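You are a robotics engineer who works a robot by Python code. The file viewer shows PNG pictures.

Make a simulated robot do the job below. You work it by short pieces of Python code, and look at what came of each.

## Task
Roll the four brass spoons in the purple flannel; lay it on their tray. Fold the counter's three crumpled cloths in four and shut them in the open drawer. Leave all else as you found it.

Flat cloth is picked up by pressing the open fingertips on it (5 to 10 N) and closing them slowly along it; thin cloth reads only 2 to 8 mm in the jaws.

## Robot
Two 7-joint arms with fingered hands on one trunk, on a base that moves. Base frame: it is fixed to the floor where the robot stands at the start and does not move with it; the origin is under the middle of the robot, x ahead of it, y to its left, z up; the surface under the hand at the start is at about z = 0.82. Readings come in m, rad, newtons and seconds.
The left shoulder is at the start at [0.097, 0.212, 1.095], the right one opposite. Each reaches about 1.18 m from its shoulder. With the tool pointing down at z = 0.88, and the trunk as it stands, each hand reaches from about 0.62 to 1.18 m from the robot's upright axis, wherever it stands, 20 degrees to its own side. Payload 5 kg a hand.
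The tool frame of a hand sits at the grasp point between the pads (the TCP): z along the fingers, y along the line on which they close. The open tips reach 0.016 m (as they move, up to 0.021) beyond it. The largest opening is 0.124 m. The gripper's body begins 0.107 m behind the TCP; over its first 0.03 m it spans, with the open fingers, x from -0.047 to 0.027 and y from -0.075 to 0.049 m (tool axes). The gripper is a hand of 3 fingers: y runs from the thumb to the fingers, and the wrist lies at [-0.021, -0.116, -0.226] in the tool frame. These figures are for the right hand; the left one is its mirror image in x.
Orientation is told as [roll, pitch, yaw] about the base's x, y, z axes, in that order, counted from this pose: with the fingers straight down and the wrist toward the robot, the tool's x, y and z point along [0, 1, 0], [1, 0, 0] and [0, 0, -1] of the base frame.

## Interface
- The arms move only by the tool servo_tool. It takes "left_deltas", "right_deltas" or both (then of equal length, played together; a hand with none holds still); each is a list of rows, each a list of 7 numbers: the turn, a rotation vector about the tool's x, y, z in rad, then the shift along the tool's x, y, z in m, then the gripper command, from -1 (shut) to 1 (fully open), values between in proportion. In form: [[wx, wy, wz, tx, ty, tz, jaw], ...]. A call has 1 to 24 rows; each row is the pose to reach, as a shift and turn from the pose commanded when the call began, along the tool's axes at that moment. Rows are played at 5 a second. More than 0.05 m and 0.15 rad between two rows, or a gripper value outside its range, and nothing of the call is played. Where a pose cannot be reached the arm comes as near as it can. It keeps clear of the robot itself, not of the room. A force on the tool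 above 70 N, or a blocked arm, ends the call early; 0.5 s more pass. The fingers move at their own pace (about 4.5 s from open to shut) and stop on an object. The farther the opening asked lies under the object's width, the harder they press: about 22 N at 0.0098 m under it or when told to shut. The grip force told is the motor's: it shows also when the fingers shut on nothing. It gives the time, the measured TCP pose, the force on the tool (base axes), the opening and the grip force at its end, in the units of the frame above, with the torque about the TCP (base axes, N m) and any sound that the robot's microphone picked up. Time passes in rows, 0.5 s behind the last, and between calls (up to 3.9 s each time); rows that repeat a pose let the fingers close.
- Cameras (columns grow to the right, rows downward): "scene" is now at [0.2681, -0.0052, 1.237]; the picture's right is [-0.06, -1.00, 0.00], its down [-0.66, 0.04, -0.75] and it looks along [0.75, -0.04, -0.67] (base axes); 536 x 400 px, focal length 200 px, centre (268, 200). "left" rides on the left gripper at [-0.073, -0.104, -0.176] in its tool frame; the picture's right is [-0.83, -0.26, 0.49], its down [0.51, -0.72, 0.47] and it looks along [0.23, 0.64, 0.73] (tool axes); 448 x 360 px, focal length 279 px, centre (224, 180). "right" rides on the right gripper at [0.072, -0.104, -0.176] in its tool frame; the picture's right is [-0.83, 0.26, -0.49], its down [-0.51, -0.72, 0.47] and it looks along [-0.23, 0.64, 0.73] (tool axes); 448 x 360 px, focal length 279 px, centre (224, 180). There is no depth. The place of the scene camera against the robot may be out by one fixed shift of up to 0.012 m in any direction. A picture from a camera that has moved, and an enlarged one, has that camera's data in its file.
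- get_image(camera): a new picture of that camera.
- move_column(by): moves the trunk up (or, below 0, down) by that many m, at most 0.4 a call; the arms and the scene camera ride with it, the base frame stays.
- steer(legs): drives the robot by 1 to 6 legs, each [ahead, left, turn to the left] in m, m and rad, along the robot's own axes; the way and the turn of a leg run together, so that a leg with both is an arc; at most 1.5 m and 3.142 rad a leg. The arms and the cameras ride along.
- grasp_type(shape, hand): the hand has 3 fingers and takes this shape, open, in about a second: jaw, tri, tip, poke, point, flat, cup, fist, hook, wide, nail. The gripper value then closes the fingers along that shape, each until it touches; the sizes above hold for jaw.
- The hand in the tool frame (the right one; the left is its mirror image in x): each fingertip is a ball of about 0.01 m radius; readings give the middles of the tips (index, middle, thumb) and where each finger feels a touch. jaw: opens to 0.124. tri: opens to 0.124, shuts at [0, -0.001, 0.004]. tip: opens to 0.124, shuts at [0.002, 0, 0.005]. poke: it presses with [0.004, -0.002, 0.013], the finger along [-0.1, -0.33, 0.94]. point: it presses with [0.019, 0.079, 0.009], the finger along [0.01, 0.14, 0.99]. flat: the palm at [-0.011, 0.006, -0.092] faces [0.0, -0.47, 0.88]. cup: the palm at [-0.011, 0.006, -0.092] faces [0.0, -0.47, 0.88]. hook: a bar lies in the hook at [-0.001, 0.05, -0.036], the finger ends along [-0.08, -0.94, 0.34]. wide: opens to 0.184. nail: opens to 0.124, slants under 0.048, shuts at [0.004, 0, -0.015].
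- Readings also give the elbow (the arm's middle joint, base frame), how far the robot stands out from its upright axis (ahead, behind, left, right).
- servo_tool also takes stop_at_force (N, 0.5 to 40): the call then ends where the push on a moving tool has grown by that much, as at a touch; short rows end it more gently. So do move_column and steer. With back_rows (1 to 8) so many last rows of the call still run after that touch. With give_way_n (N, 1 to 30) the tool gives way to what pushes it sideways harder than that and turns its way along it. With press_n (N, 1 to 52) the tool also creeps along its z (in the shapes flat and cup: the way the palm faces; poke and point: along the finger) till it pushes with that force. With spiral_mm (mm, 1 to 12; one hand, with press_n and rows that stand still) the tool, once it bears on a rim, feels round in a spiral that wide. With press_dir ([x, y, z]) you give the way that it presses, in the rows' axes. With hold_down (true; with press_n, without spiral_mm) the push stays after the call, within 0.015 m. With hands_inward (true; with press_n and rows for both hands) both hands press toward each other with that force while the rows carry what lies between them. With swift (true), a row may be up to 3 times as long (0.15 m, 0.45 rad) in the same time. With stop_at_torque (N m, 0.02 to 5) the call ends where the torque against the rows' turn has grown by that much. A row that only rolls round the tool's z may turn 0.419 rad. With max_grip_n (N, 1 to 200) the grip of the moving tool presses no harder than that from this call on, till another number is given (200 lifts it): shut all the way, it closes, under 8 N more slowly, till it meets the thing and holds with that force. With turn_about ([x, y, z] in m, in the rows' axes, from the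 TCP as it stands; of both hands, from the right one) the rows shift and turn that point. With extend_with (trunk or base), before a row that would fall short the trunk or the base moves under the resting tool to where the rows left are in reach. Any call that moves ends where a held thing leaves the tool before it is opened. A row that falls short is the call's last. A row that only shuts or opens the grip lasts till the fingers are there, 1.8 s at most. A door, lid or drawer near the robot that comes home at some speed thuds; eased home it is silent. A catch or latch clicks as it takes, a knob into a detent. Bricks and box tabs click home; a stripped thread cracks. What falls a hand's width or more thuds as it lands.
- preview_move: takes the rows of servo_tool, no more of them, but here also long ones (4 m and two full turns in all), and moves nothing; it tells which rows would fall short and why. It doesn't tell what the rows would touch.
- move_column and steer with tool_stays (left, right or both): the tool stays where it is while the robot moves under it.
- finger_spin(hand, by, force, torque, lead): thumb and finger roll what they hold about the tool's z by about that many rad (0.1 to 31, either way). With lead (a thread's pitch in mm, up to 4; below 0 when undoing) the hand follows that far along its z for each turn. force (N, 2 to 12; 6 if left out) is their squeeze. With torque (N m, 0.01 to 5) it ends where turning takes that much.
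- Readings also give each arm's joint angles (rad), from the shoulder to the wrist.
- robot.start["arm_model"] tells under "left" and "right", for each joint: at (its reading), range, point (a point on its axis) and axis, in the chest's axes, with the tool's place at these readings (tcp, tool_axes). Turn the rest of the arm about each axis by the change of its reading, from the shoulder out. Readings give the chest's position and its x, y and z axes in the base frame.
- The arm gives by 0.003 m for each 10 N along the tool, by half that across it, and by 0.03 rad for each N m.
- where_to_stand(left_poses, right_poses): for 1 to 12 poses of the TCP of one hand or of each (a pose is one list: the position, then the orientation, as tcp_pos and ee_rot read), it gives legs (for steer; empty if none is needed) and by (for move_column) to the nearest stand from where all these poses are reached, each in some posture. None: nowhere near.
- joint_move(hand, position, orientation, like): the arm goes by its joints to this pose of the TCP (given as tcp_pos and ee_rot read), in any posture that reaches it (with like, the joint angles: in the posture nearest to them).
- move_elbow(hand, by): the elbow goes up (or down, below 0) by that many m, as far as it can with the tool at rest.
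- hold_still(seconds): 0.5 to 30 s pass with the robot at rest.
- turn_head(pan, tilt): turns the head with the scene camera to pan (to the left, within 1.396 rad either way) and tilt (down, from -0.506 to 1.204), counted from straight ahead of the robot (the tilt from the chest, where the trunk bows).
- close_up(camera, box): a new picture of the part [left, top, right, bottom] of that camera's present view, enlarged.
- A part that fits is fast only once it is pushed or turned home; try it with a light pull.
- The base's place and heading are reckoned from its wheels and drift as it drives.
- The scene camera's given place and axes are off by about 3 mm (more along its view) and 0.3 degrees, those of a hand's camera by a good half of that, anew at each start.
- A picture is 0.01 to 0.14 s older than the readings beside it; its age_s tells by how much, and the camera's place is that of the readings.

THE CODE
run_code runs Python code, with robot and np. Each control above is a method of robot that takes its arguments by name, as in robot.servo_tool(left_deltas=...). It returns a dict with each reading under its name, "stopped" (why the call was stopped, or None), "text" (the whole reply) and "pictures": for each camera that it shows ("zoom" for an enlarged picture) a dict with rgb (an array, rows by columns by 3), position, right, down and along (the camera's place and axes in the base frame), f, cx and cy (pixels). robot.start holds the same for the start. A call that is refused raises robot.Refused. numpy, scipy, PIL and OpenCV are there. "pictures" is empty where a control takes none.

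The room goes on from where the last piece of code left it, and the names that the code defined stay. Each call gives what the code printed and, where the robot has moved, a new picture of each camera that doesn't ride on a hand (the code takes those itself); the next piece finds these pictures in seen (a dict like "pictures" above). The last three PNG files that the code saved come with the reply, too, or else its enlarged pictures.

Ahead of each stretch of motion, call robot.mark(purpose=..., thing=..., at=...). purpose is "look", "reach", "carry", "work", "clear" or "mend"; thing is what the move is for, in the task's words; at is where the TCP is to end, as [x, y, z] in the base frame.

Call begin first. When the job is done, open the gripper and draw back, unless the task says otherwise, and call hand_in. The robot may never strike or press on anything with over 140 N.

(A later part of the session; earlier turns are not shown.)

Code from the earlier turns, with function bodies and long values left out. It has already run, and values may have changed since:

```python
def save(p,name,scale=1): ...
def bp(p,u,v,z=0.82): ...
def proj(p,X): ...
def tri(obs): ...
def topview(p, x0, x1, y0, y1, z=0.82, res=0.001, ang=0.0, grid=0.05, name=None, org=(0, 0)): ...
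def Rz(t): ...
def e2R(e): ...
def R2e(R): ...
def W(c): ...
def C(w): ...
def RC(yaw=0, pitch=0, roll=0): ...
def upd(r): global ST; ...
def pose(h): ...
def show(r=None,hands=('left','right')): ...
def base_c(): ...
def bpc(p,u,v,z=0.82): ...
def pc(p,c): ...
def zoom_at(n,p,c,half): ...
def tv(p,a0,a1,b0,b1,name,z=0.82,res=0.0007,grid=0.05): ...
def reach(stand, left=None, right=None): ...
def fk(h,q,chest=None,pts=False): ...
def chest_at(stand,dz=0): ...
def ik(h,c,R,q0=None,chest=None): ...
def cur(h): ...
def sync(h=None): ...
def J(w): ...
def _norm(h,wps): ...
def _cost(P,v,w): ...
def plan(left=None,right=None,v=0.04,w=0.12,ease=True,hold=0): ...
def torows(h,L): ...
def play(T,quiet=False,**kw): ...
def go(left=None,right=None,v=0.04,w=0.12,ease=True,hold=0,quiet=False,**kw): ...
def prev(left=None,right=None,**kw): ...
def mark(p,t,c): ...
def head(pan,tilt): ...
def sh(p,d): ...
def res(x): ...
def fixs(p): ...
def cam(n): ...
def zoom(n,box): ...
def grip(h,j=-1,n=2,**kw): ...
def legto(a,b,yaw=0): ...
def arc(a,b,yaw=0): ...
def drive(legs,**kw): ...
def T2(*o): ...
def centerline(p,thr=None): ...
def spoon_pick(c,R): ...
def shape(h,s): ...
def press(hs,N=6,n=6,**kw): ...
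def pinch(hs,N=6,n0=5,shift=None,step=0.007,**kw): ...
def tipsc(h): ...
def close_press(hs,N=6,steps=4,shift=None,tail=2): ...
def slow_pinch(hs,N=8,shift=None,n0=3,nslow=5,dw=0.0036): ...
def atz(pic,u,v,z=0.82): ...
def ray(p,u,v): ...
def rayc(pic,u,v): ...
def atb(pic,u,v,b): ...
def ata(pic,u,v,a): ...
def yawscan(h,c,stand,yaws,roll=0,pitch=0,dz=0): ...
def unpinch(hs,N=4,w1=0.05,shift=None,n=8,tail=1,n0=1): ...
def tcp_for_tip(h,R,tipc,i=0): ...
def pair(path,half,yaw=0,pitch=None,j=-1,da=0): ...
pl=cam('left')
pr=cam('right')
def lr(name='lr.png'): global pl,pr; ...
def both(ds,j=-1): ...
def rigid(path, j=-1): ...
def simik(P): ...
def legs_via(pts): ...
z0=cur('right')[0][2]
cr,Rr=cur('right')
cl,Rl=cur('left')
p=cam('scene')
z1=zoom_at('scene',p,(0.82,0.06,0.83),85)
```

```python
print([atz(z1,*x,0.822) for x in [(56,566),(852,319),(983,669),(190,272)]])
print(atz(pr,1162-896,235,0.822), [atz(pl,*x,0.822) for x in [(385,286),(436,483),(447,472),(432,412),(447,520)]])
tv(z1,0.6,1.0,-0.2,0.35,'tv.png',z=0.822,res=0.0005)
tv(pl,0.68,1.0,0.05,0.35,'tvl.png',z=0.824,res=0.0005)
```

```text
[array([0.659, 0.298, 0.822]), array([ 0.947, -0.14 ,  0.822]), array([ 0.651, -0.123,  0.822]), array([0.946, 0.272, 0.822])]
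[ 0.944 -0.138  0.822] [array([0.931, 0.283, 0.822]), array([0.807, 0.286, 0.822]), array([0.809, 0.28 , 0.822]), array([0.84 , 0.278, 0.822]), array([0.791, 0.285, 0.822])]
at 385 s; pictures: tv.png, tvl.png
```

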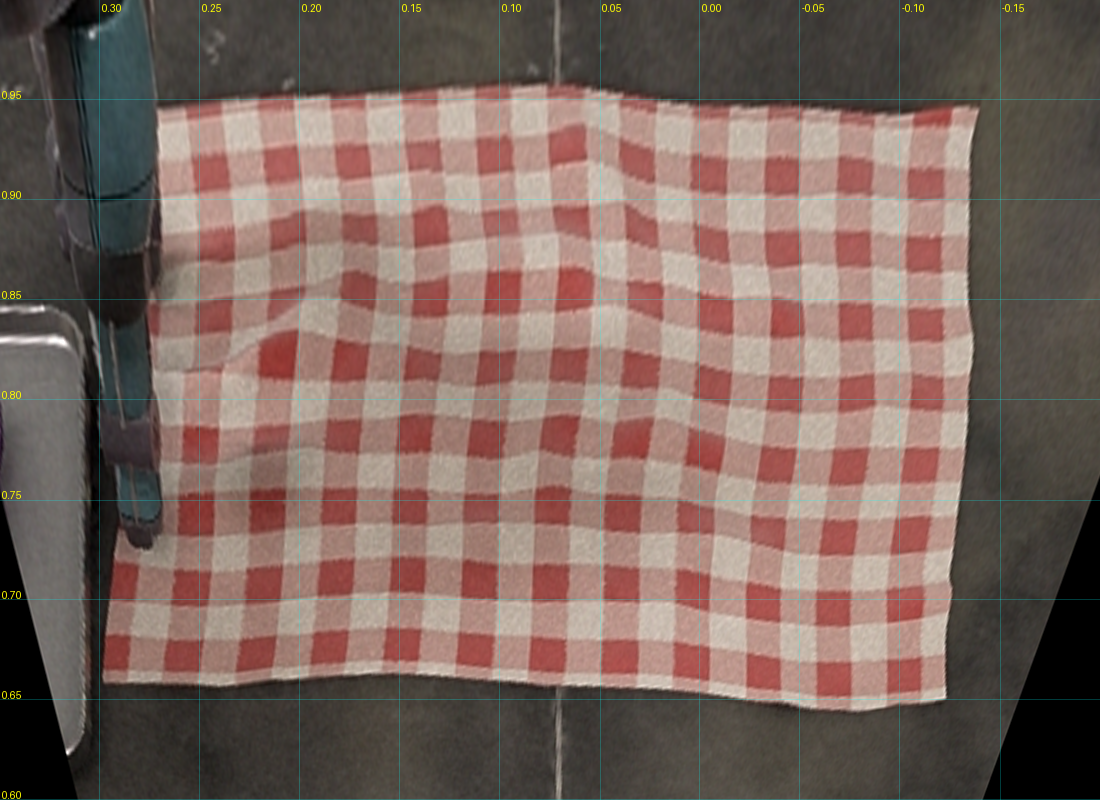

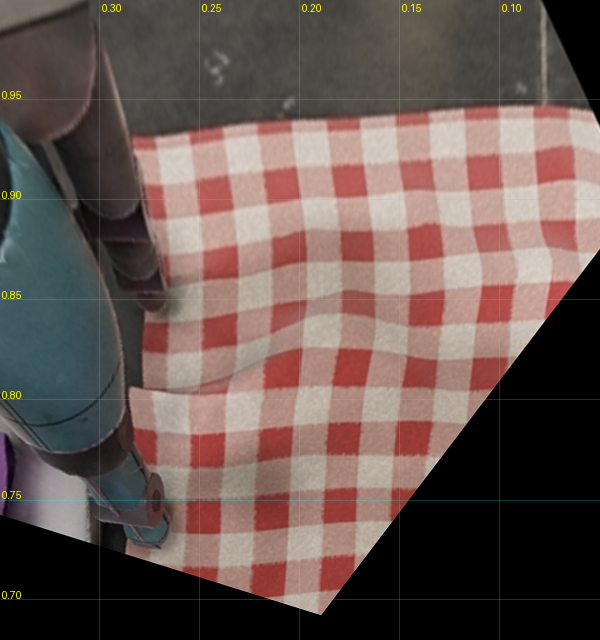

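```python
W0=0.06
mark('reach','red cloth',(0.797,-0.119,0.835))
cl,Rl=cur('left')
go(left=[(cl+[0,0,0.025],Rl,J(0.105)),((0.797,0.272,0.872),RC(-2),J(0.075)),((0.795,0.268,0.872),RC(-2),J(W0))],
   right=[((0.805,-0.21,0.903),RC(-1),J(W0)),((0.80,-0.15,0.892),RC(-2),J(W0)),((0.797,-0.121,0.875),RC(-3),J(W0))],v=0.02,hold=1)
lr(); tv(pr,0.68,1.0,-0.2,0.05,'tvr.png',z=0.823,res=0.0005); tv(pl,0.68,1.0,0.05,0.35,'tvl.png',z=0.824,res=0.0005)
```

```text
t 388.0 stopped None
  left c [0.7956 0.2693 0.8687] rpy [-0.1  0.1 -2. ] F [ 0.5 -0.   0.2] w 0.0587 g 0.1 elb [0.44 0.66 1.  ] q [ 1.93  0.72 -1.21  1.83  0.87 -1.44  1.  ]
  right c [ 0.7974 -0.1218  0.8741] rpy [-0.4 -0.2 -2.9] F [ 0.3 -0.1  0. ] w 0.0598 g 0.0 elb [ 0.36 -0.43  1.01] q [ 1.87  0.94 -1.12  1.82  0.93 -1.36  0.86]
  > left joints allow a turn about the tool's z of: [3.665, -2.443]
  > right joints allow a turn about the tool's z of: [2.269, -3.491]
  > stops so far: 1
at 388 s; pictures: scene, lr.png, tvr.png, tvl.png
```

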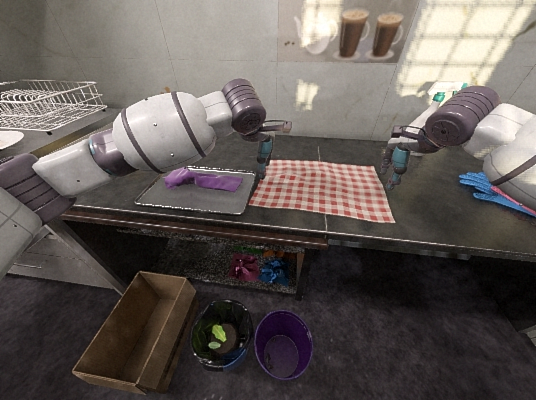

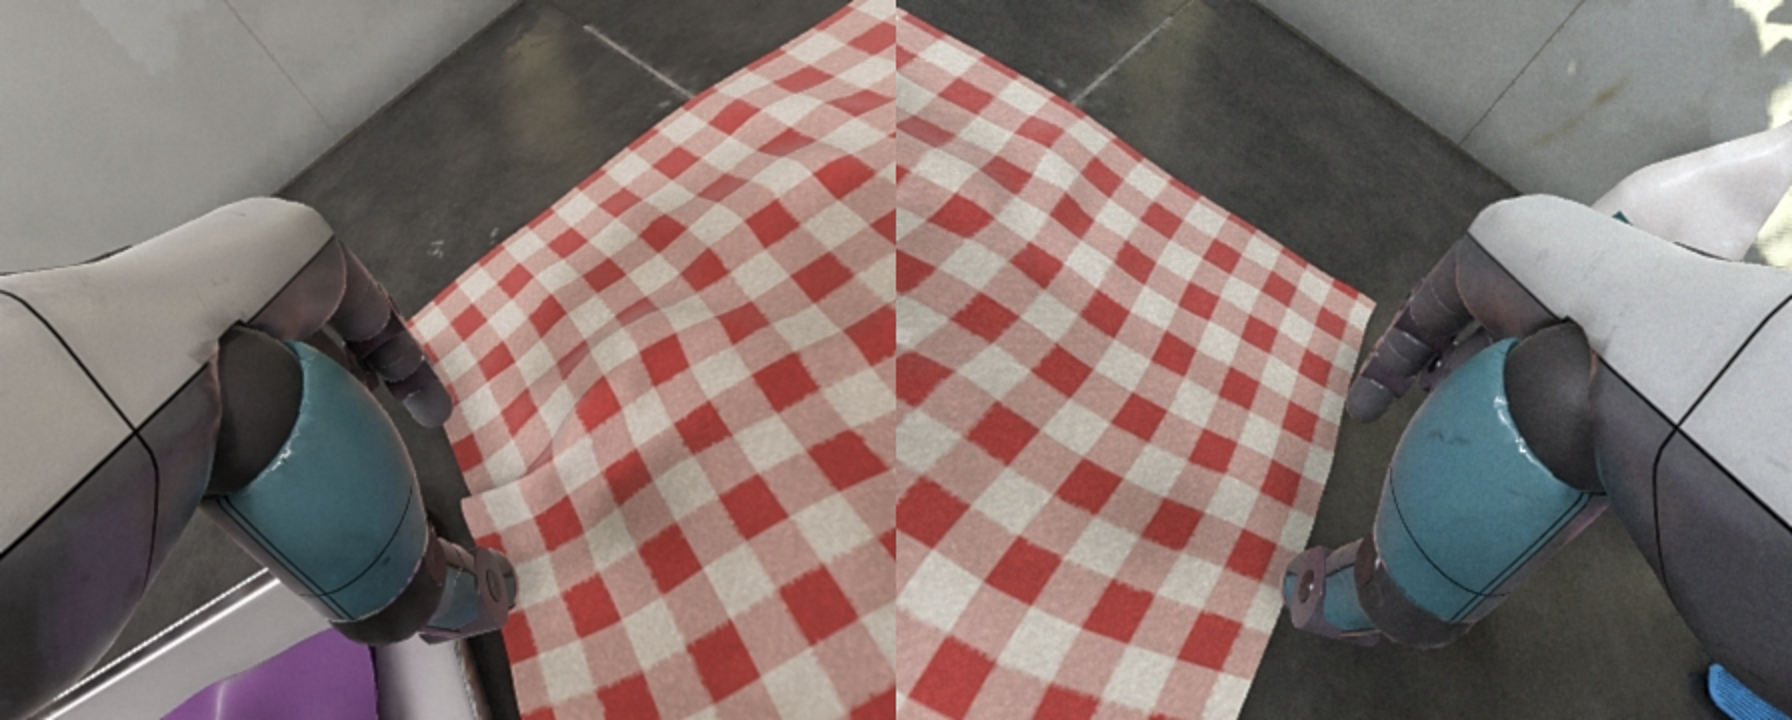

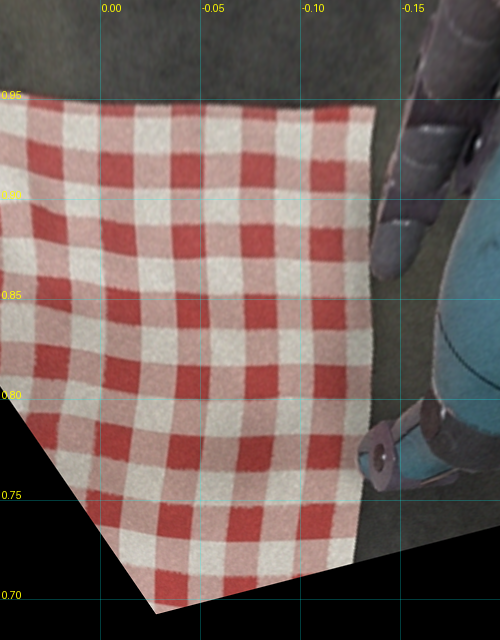

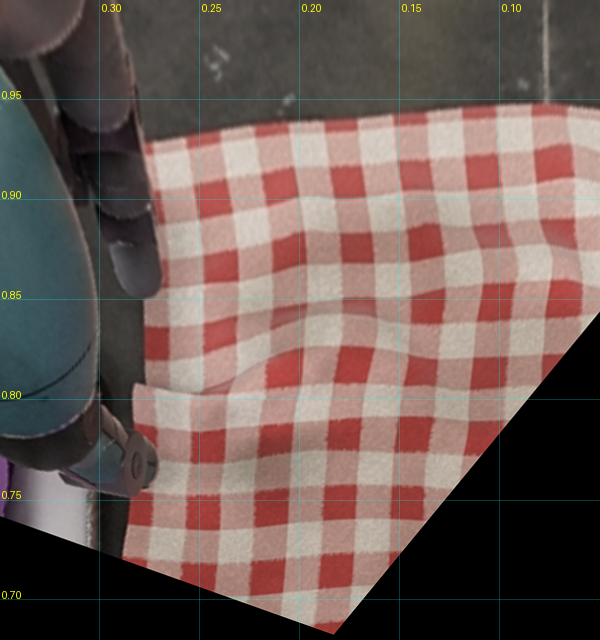

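```python
go(left=[((0.794,0.267,0.85),RC(-3),J(W0)),((0.794,0.267,0.835),RC(-3),J(W0))],right=[((0.799,-0.121,0.853),RC(-3),J(W0)),((0.799,-0.121,0.836),RC(-3),J(W0))],v=0.02,quiet=True)
slow_pinch(['left','right'],N=8,shift={'left':[-0.027,0.001,0],'right':[-0.027,0.001,0]})
p=cam('scene'); z1=zoom_at('scene',p,(0.80,0.07,0.83),85); save(z1,'z3.png',2)
pl=cam('left'); pr=cam('right')
save(zoom_at('left',pl,cur('left')[0],80),'z1.png',2); save(zoom_at('right',pr,cur('right')[0],80),'z2.png',2)
```

```text
t 393.8 stopped None
  left c [0.7669 0.2674 0.8305] rpy [-0.3 -0.4 -2.8] F [3.4 0.3 8.5] w 0.0124 g 21.4 elb [0.42 0.67 0.98] q [ 1.85  0.75 -1.22  1.91  0.81 -1.42  1.04]
  right c [ 0.7726 -0.1193  0.8327] rpy [ 0.1 -0.5 -3.1] F [ 1.  -1.1  8.4] w 0.0138 g 21.9 elb [ 0.34 -0.44  0.99] q [ 1.78  0.98 -1.12  1.89  0.88 -1.32  0.91]
  > left_touch: [[-0.0081, 0.0105, 0.0143], -, -]
  > right_touch: [[0.0082, 0.0123, 0.0151], -, -]
  > left joints allow a turn about the tool's z of: [3.84, -2.094]
  > right joints allow a turn about the tool's z of: [2.443, -3.665]
  > stops so far: 1
at 394 s; pictures: scene, z3.png, z1.png, z2.png
```

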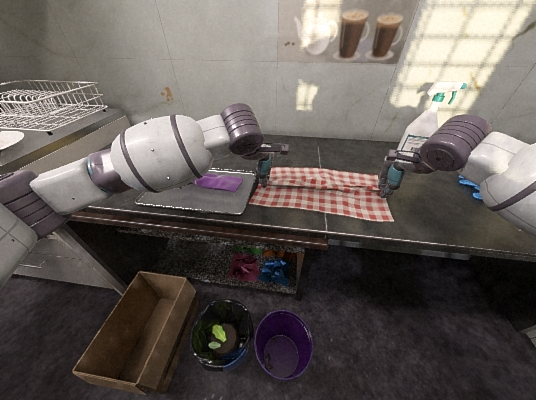

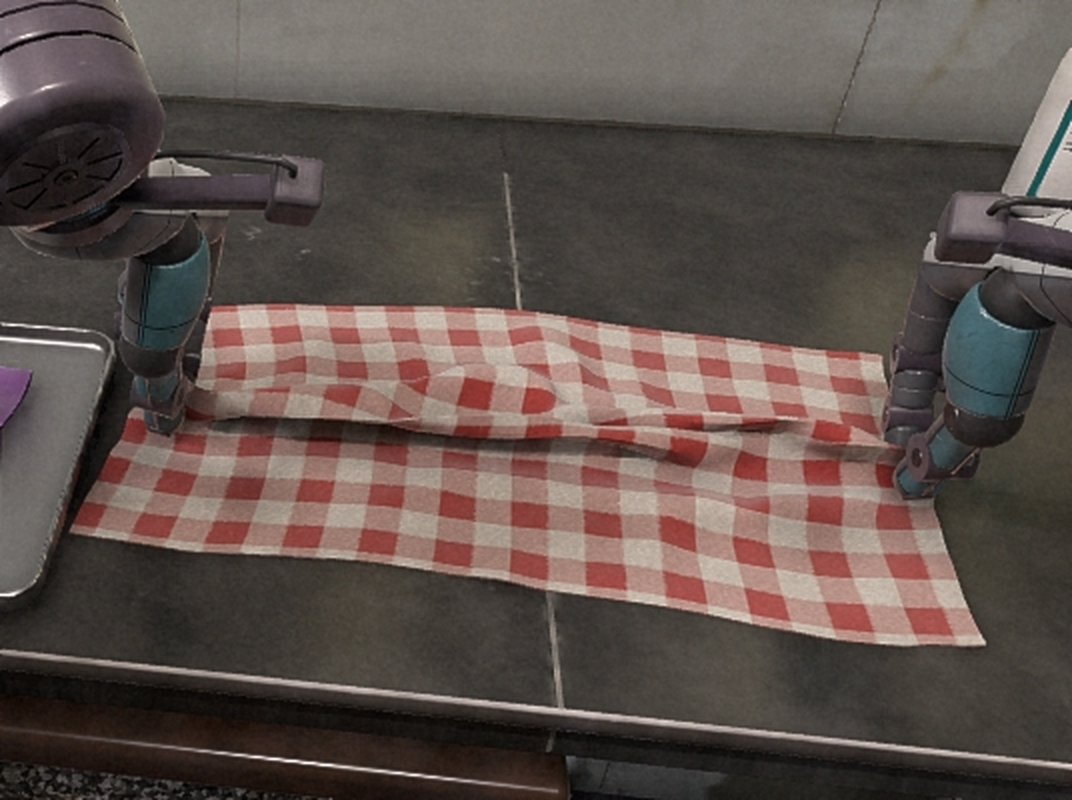

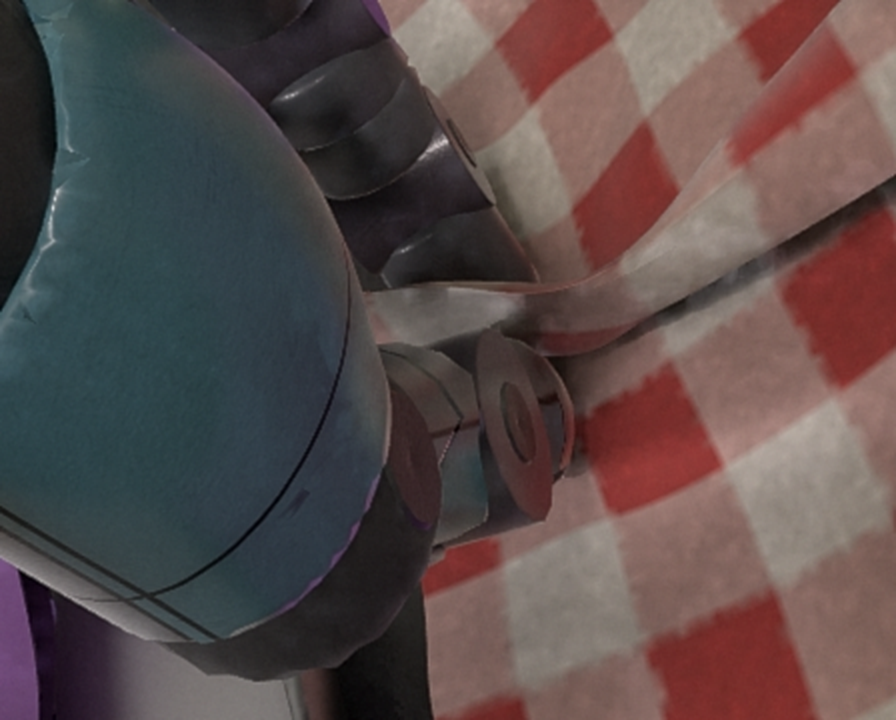

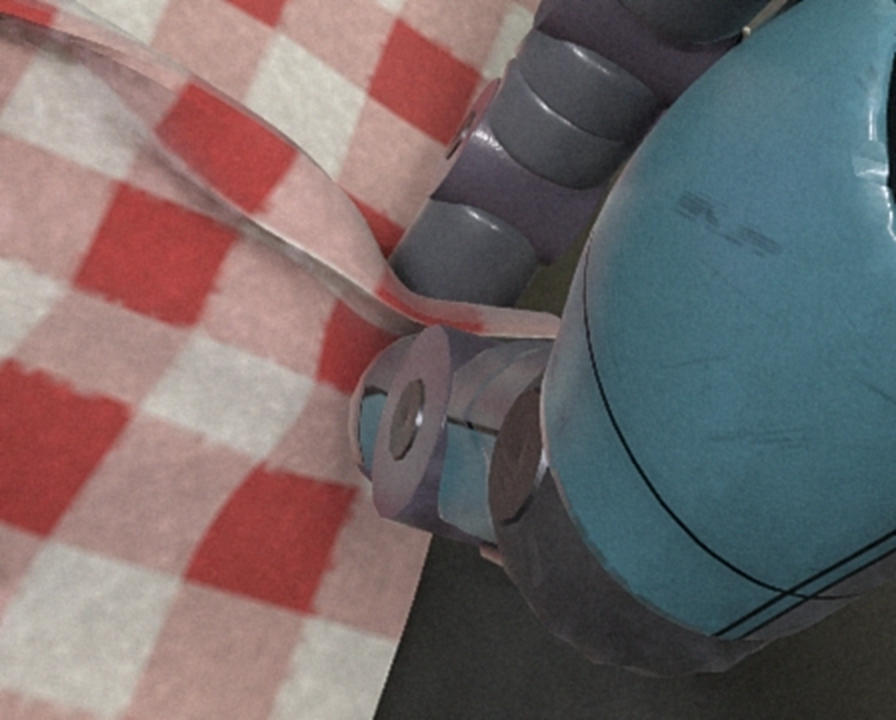

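```python
mark('work','red cloth',(0.87,0.24,0.84))
go(**pair([(0.769,0.071,0.86),(0.76,0.06,0.93),(0.725,0.05,0.99),(0.69,0.05,1.005)],0.196,yaw=-2),v=0.028)
p=cam('scene'); z1=zoom_at('scene',p,(0.70,0.05,0.93),120); save(z1,'z3.png',2); lr()
```

```text
t 396.2 stopped None
  left c [0.6909 0.2461 0.9998] rpy [ 0.2  0.3 -2.4] F [ 0.5 -0.   0. ] w 0.0087 g 22.3 elb [0.45 0.66 1.06] q [ 2.06  0.73 -1.09  2.06  1.04 -1.73  1.12]
  right c [ 0.6913 -0.147   0.9996] rpy [ 0.1  0.3 -2. ] F [ 0.2 -0.  -0.1] w 0.0094 g 21.9 elb [ 0.3  -0.47  1.05] q [ 1.96  1.09 -0.97  2.05  1.14 -1.56  0.86]
  > left joints allow a turn about the tool's z of: [3.84, -2.269]
  > right joints allow a turn about the tool's z of: [2.443, -3.665]
  > stops so far: 1
at 397 s; pictures: scene, z3.png, lr.png
```

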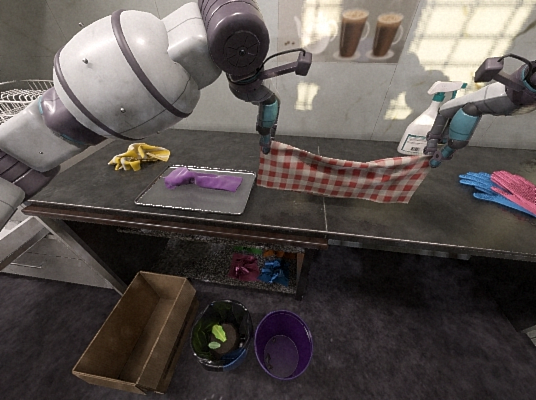

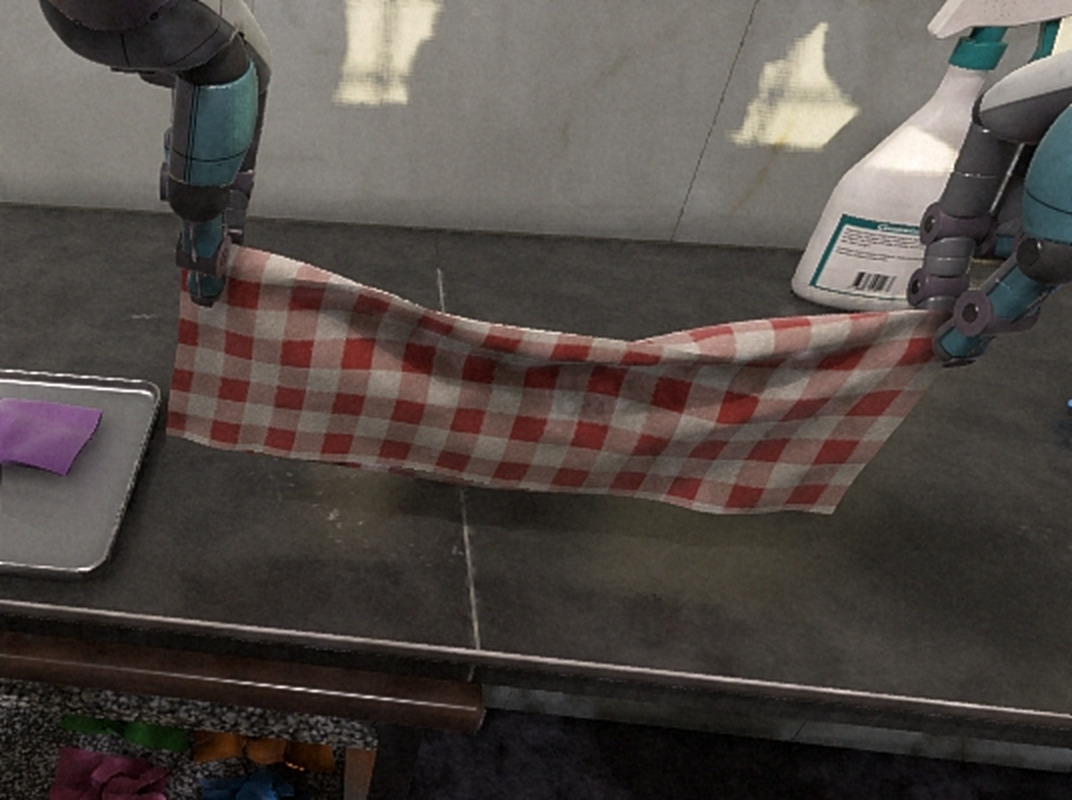

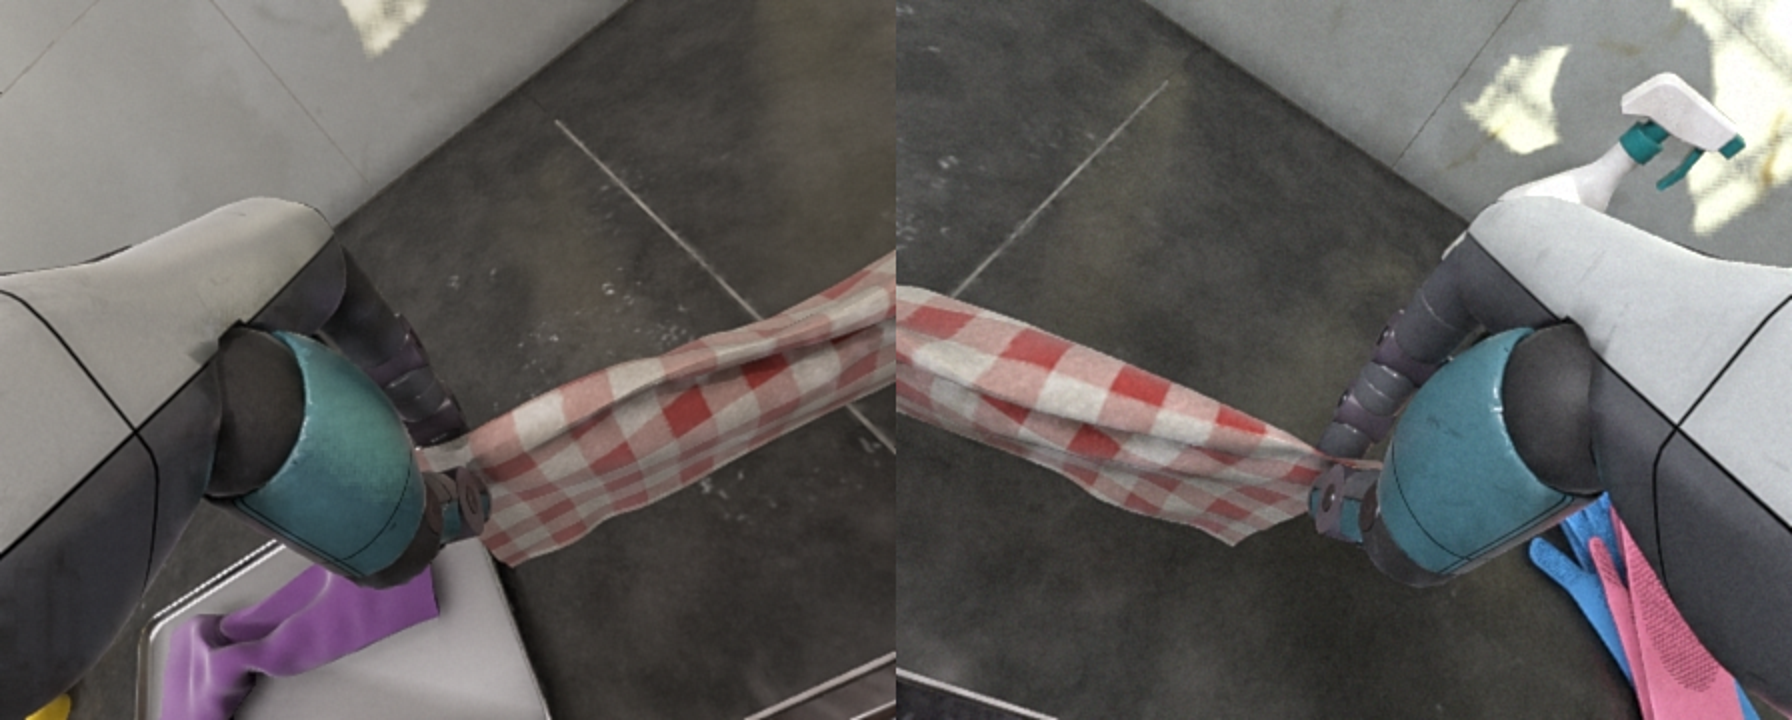

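```python
go(**pair([(0.695,0.048,0.99),(0.72,0.045,0.955),(0.775,0.045,0.90),(0.825,0.045,0.86),(0.862,0.045,0.844,-15)],0.1985,yaw=-1),v=0.022)
cl,Rl=cur('left'); cr,Rr=cur('right')
T={'left':[],'right':[]}
for k in range(1,5):
    d=np.array([0.0045*k,0,0.001*k]); j=J(0.008+0.0055*k)
    T['left'].append((cl+d,Rl,j)); T['right'].append((cr+d,Rr,j))
play(T,quiet=True)
mark('reach','red cloth',(0.86,0.045,0.84))
go(left=[(cl+[0.026,0,0.03],Rl,J(0.04)),((0.875,0.20,0.915),RC(-35,-5),J(0.06))],right=[(cr+[0.026,0,0.03],Rr,J(0.04)),((0.82,-0.12,0.915),RC(35,-5,-5),J(0.06))],v=0.03)
p=cam('scene'); z1=zoom_at('scene',p,(0.80,0.04,0.83),80); save(z1,'z3.png',2)
tv(z1,0.65,0.95,-0.22,0.3,'tv.png',z=0.824,res=0.0005); lr()
```

```text
t 404.3 stopped None
  left c [0.862  0.2438 0.8437] rpy [  0.1 -14.7  -1.2] F [0.4 0.3 0.5] w 0.0087 g 22.0 elb [0.45 0.63 0.97] q [ 1.85  0.66 -1.24  1.78  0.54 -1.27  1.09]
  right c [ 0.8614 -0.153   0.844 ] rpy [  0.2 -14.7  -1.2] F [ 0.1 -0.1  0.1] w 0.0092 g 21.7 elb [ 0.34 -0.43  0.97] q [ 1.74  0.96 -1.08  1.76  0.7  -1.07  0.86]
  > left joints allow a turn about the tool's z of: [3.665, -2.094]
  > right joints allow a turn about the tool's z of: [2.269, -3.491]
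  > stops so far: 1
t 407.7 stopped None
  left c [0.876  0.2002 0.9149] rpy [  0.2  -5.3 -34.9] F [0.3 0.3 0.5] w 0.0571 g 0.0 elb [0.48 0.61 1.03] q [ 2.    0.6  -1.21  1.53  1.18 -1.11  0.3 ]
  right c [ 0.8194 -0.1205  0.915 ] rpy [-5.6 -5.  35.3] F [0.4 0.1 0.2] w 0.0547 g 0.2 elb [ 0.35 -0.43  1.02] q [ 1.91  0.97 -1.1   1.7   1.31 -1.09  0.04]
  > left joints allow a turn about the tool's z of: [2.094, -3.142]
  > right joints allow a turn about the tool's z of: [2.967, -2.967]
  > stops so far: 1
at 408 s; pictures: scene, z3.png, tv.png, lr.png
```

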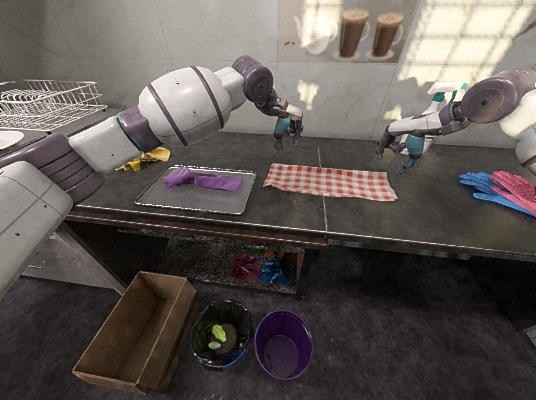

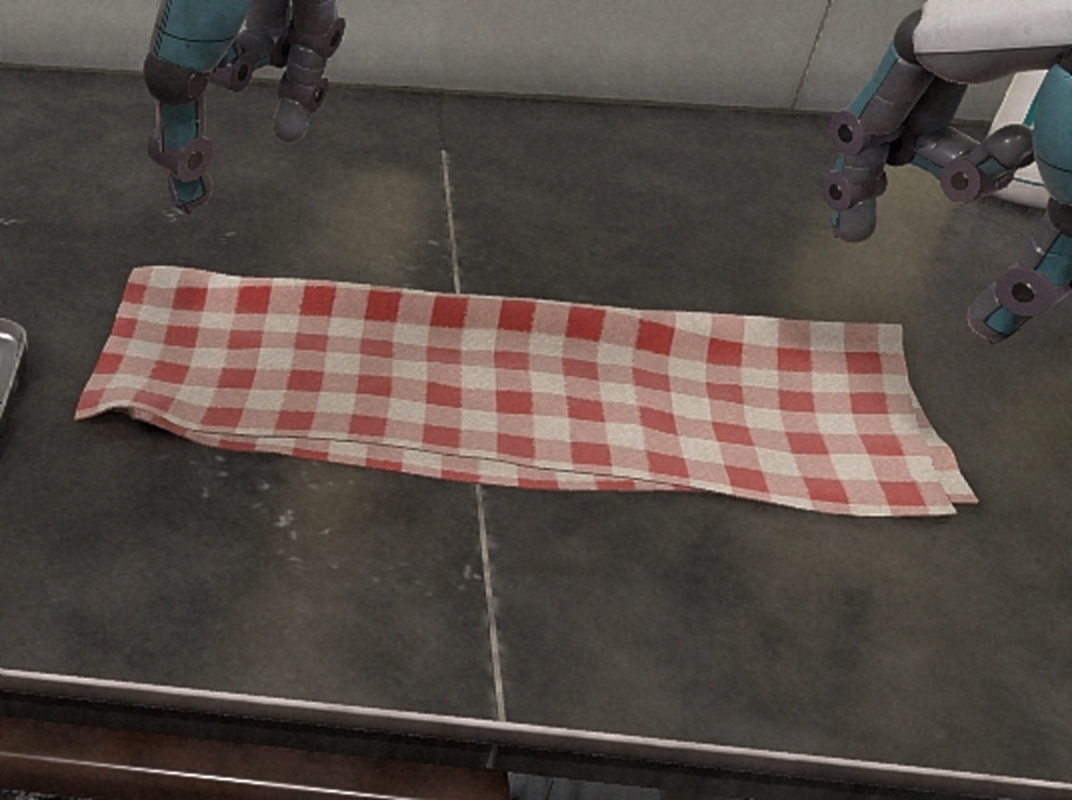

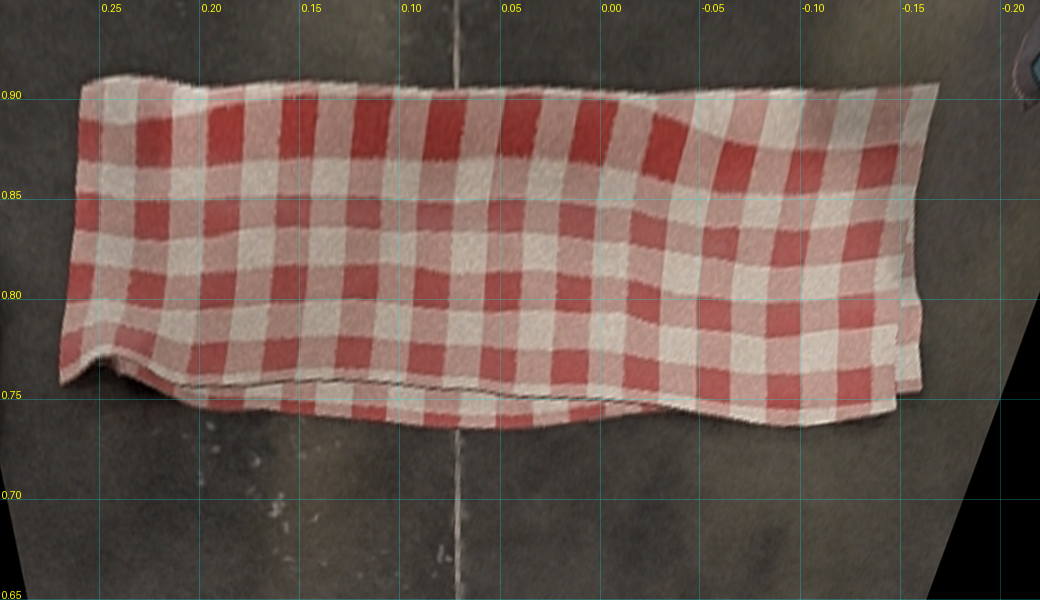

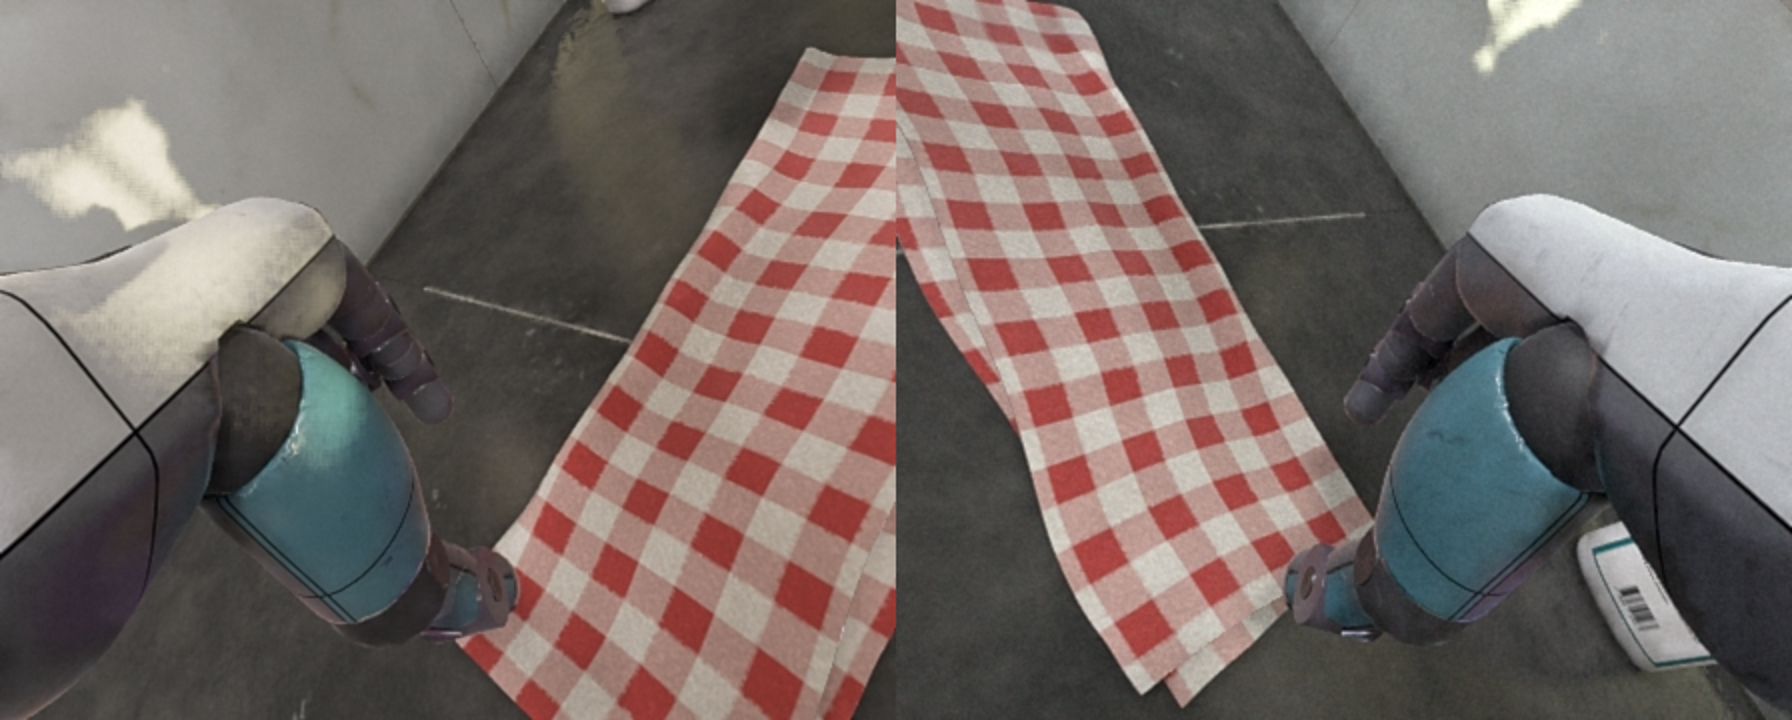

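```python
W0=0.064
RL=RC(-91,0,0); RR=RC(89,0,-22)
cL=np.array([0.868,0.052,0.838]); cR=np.array([0.771,0.053,0.838])
Lw=[((0.872,0.12,0.905),RC(-70,0,0),J(W0)),(cL+[0,0.003,0.04],RL,J(W0))]
Rw=[((0.778,-0.04,0.905),RC(68,0,-15),J(W0)),(cR+[-0.004,-0.003,0.04],RR,J(W0))]
go(left=Lw,right=Rw)
lr(); tv(pl,0.68,0.95,-0.2,0.2,'tvl.png',z=0.826,res=0.0005); tv(pr,0.68,0.95,-0.1,0.3,'tvr.png',z=0.825,res=0.0005)
```

```text
t 410.2 stopped None
  left c [0.8671 0.0557 0.8785] rpy [ -0.3  -0.2 -90.9] F [0.6 0.4 0.3] w 0.0636 g 0.1 elb [0.54 0.43 1.02] q [ 2.02  0.2  -1.14  0.97  1.69 -1.37 -0.88]
  right c [0.7676 0.0503 0.8784] rpy [-21.9   0.1  88.9] F [ 0.1 -0.2  0.2] w 0.0626 g 0.0 elb [ 0.4  -0.38  0.99] q [ 1.87  0.79 -1.12  1.77  1.53 -1.1  -0.8 ]
  > left joints allow a turn about the tool's z of: [0.524, -1.396]
  > right joints allow a turn about the tool's z of: [2.269, -2.618]
  > stops so far: 1
at 410 s; pictures: scene, lr.png, tvl.png, tvr.png
```

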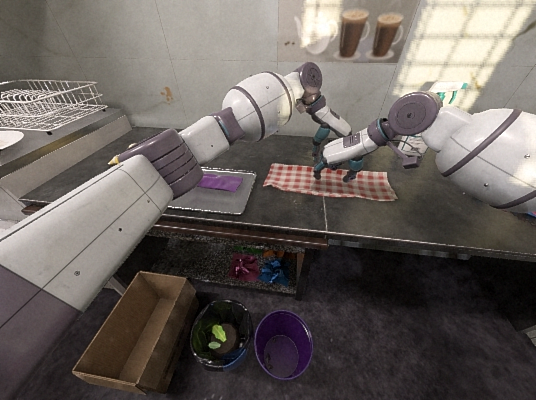

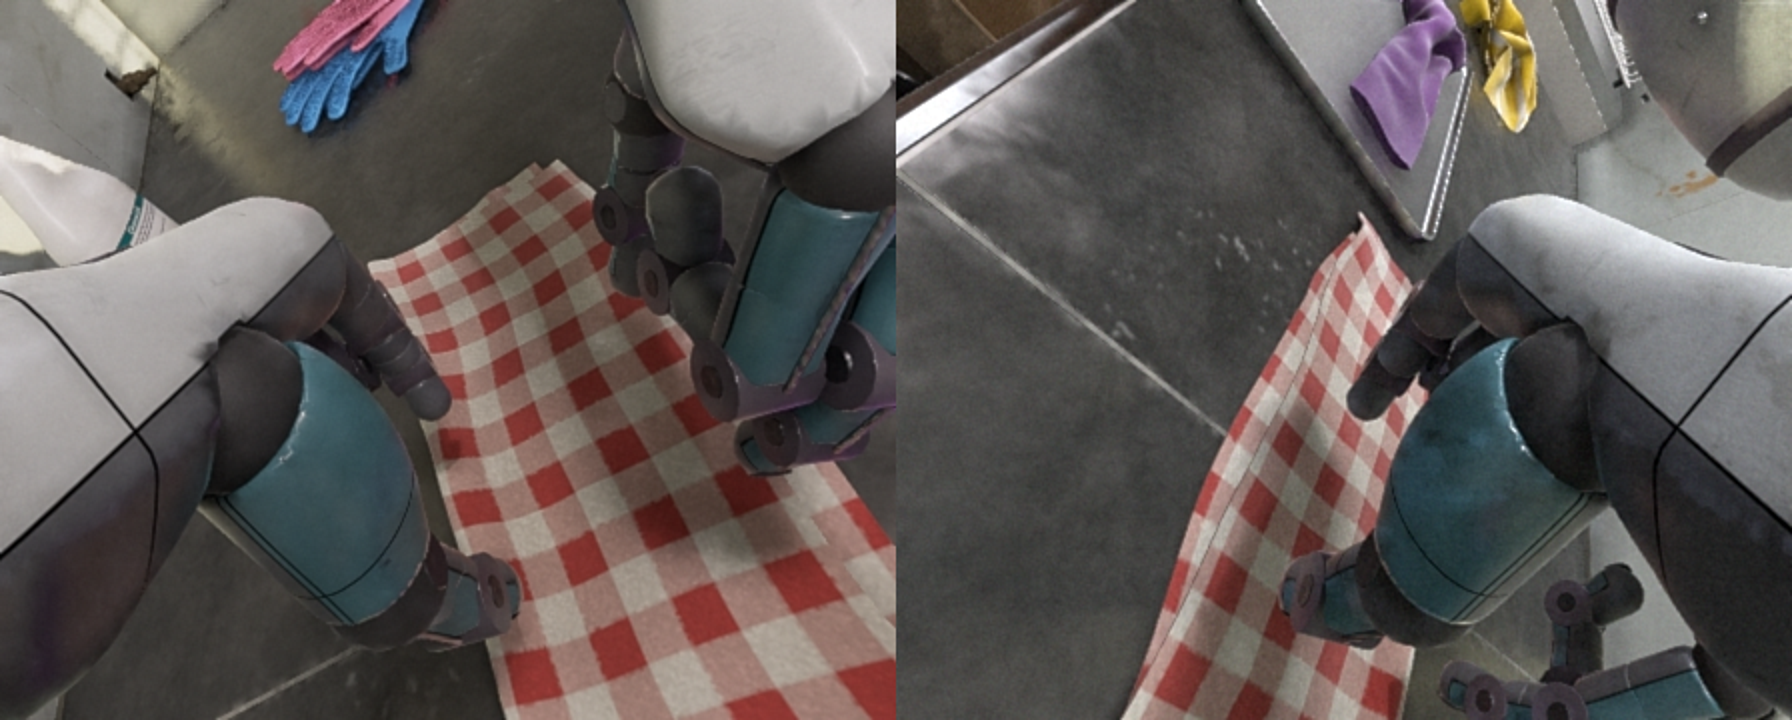

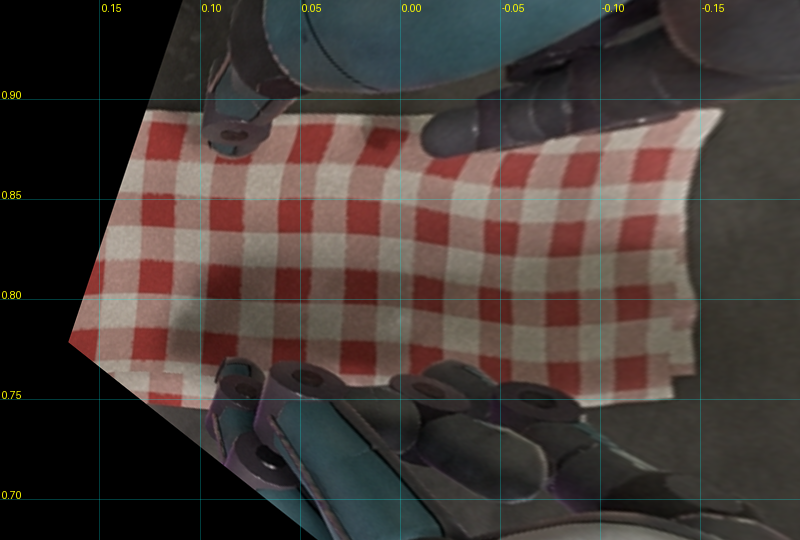

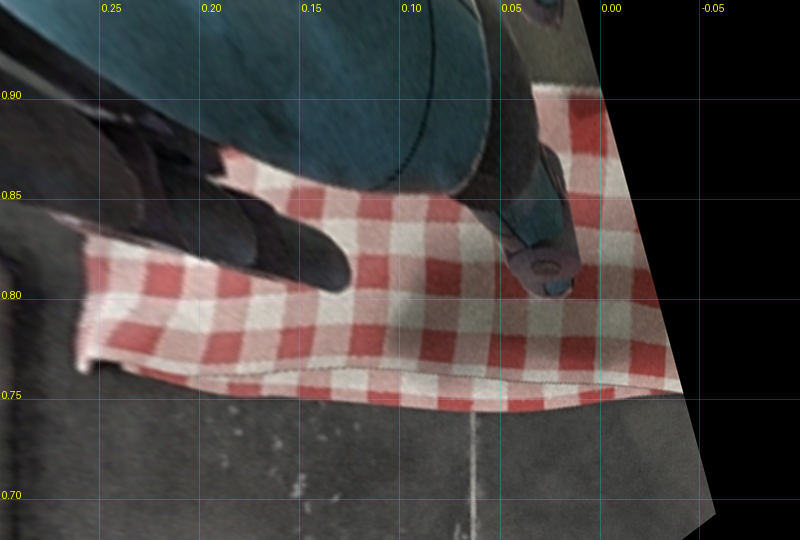

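```python
cL=np.array([0.872,0.055,0.838]); cR=np.array([0.773,0.048,0.838])
go(left=[(cL+[0,0,0.015],RL,J(W0)),(cL,RL,J(W0))],right=[(cR+[-0.002,0,0.015],RR,J(W0)),(cR+[-0.001,0,0],RR,J(W0))],v=0.02,quiet=True)
slow_pinch(['left','right'],N=8,shift={'left':[0,0.028,0],'right':[0,0.028,0]})
p=cam('scene'); z1=zoom_at('scene',p,(0.81,0.07,0.84),55); save(z1,'z3.png',2); lr()
```

```text
t 416.1 stopped None
  left c [0.8709 0.0806 0.8304] rpy [  0.3  -0.1 -90.9] F [-0.7 -0.1  9.6] w 0.0128 g 22.2 elb [0.53 0.44 1.  ] q [ 1.96  0.23 -1.15  0.98  1.69 -1.33 -0.94]
  right c [0.775  0.0756 0.8343] rpy [-22.3  -0.6  89.1] F [ 0.6 -3.2  9.7] w 0.0122 g 22.5 elb [ 0.41 -0.36  0.97] q [ 1.82  0.75 -1.15  1.74  1.48 -1.03 -0.81]
  > right_touch: [[0.0079, 0.0083, 0.0143], -, -]
  > left joints allow a turn about the tool's z of: [0.524, -1.396]
  > right joints allow a turn about the tool's z of: [2.443, -2.269]
  > stops so far: 1
at 416 s; pictures: scene, z3.png, lr.png
```

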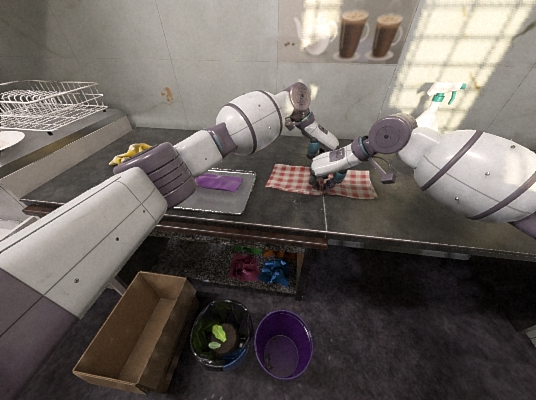

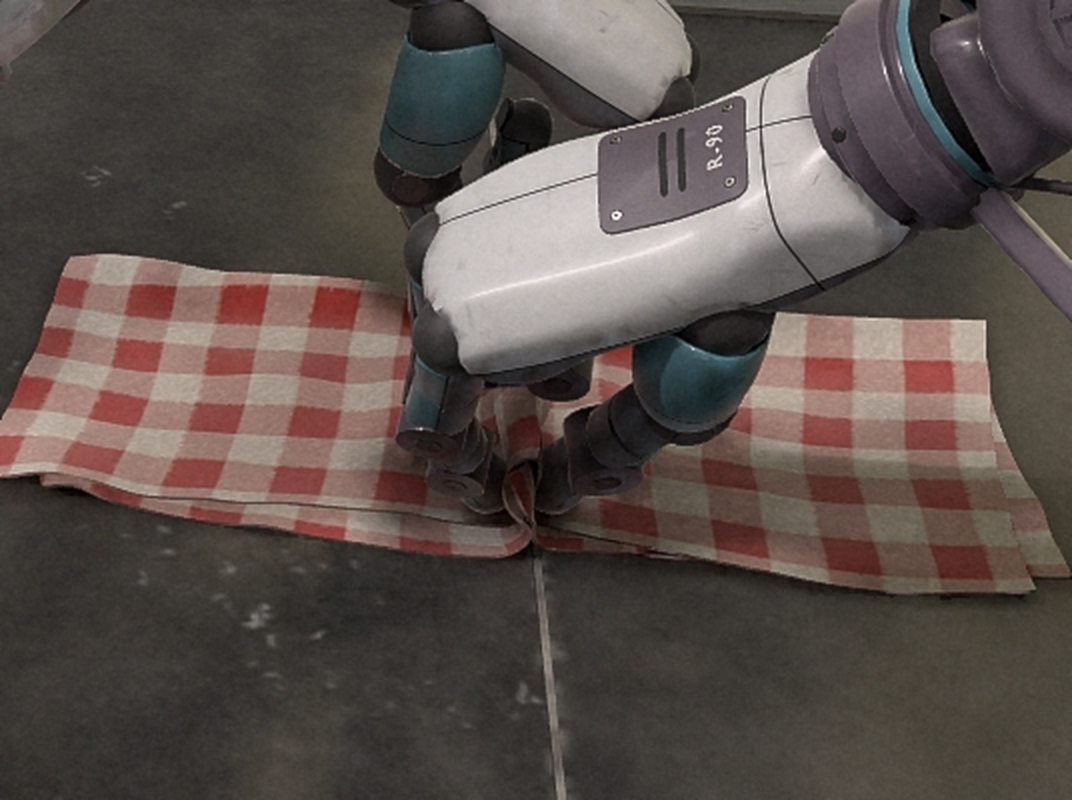

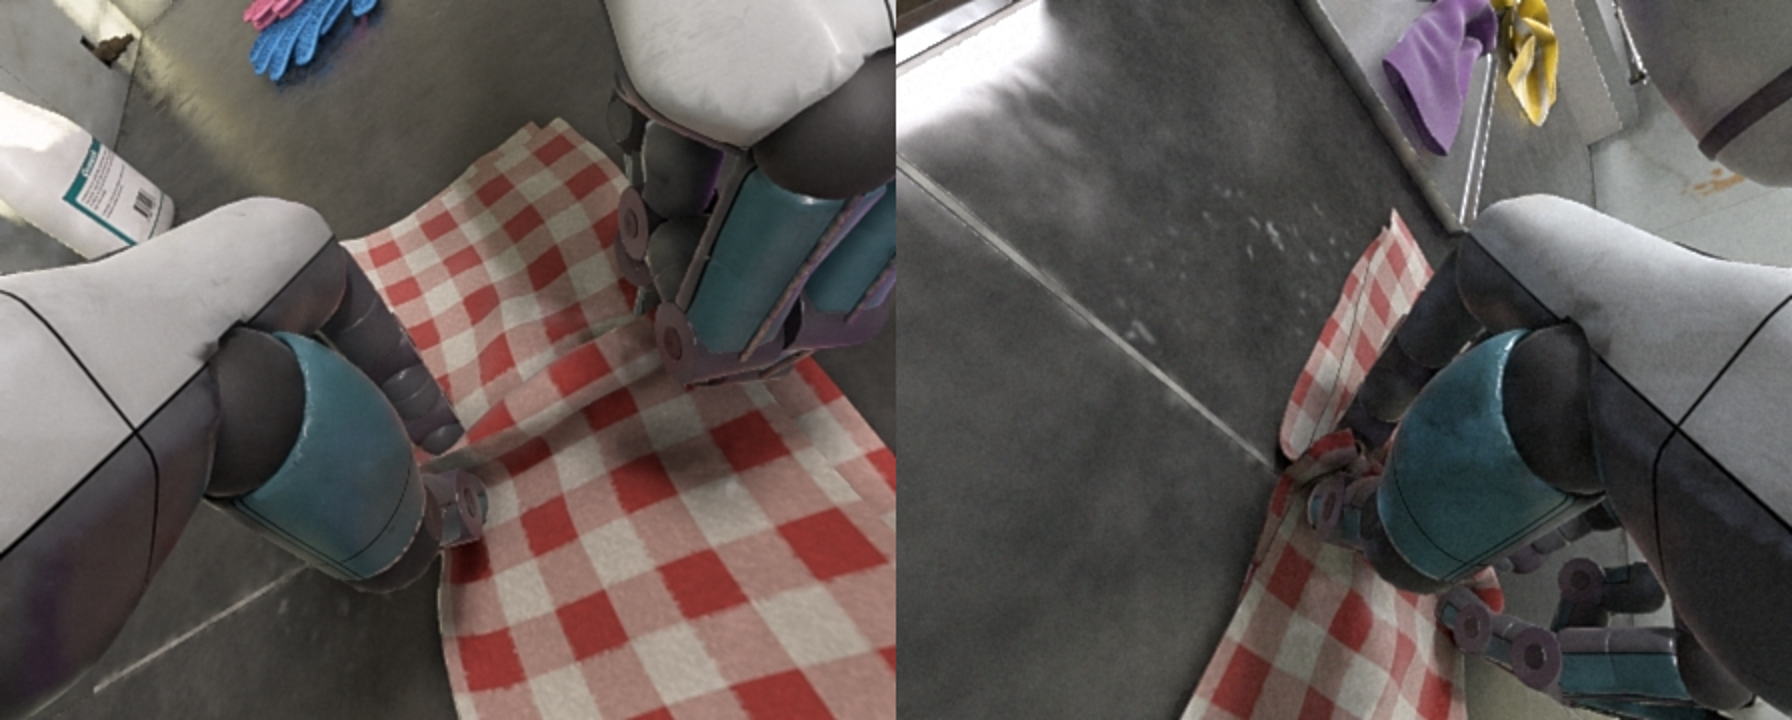

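```python
mark('work','red cloth',(0.80,0.11,1.11))
go(**both([(0,0,0.03),(-0.01,0.005,0.12),(-0.04,0.015,0.21),(-0.075,0.03,0.28)]),v=0.03)
p=cam('scene'); z1=zoom_at('scene',p,(0.75,0.11,0.99),70); save(z1,'z3.png',2); lr()
```

```text
! off left 0.0068 0.005
  ! off right 0.0071 0.005
t 418.9 stopped None
  left c [0.7995 0.1104 1.1047] rpy [  0.2   0.1 -90.8] F [0.7 0.1 0.1] w 0.0095 g 21.8 elb [0.53 0.49 1.13] q [ 2.23  0.33 -1.05  1.18  1.81 -1.57 -0.65]
  right c [0.7033 0.1079 1.1084] rpy [-22.   -0.6  89.1] F [ 0.4 -0.2  0.3] w 0.0092 g 9.8 elb [ 0.45 -0.34  1.1 ] q [ 2.17  0.7  -1.03  1.83  1.66 -1.34 -0.54]
  > left joints allow a turn about the tool's z of: [0.873, -1.222]
  > right joints allow a turn about the tool's z of: [3.142, -2.618]
  > stops so far: 1
at 420 s; pictures: scene, z3.png, lr.png
```

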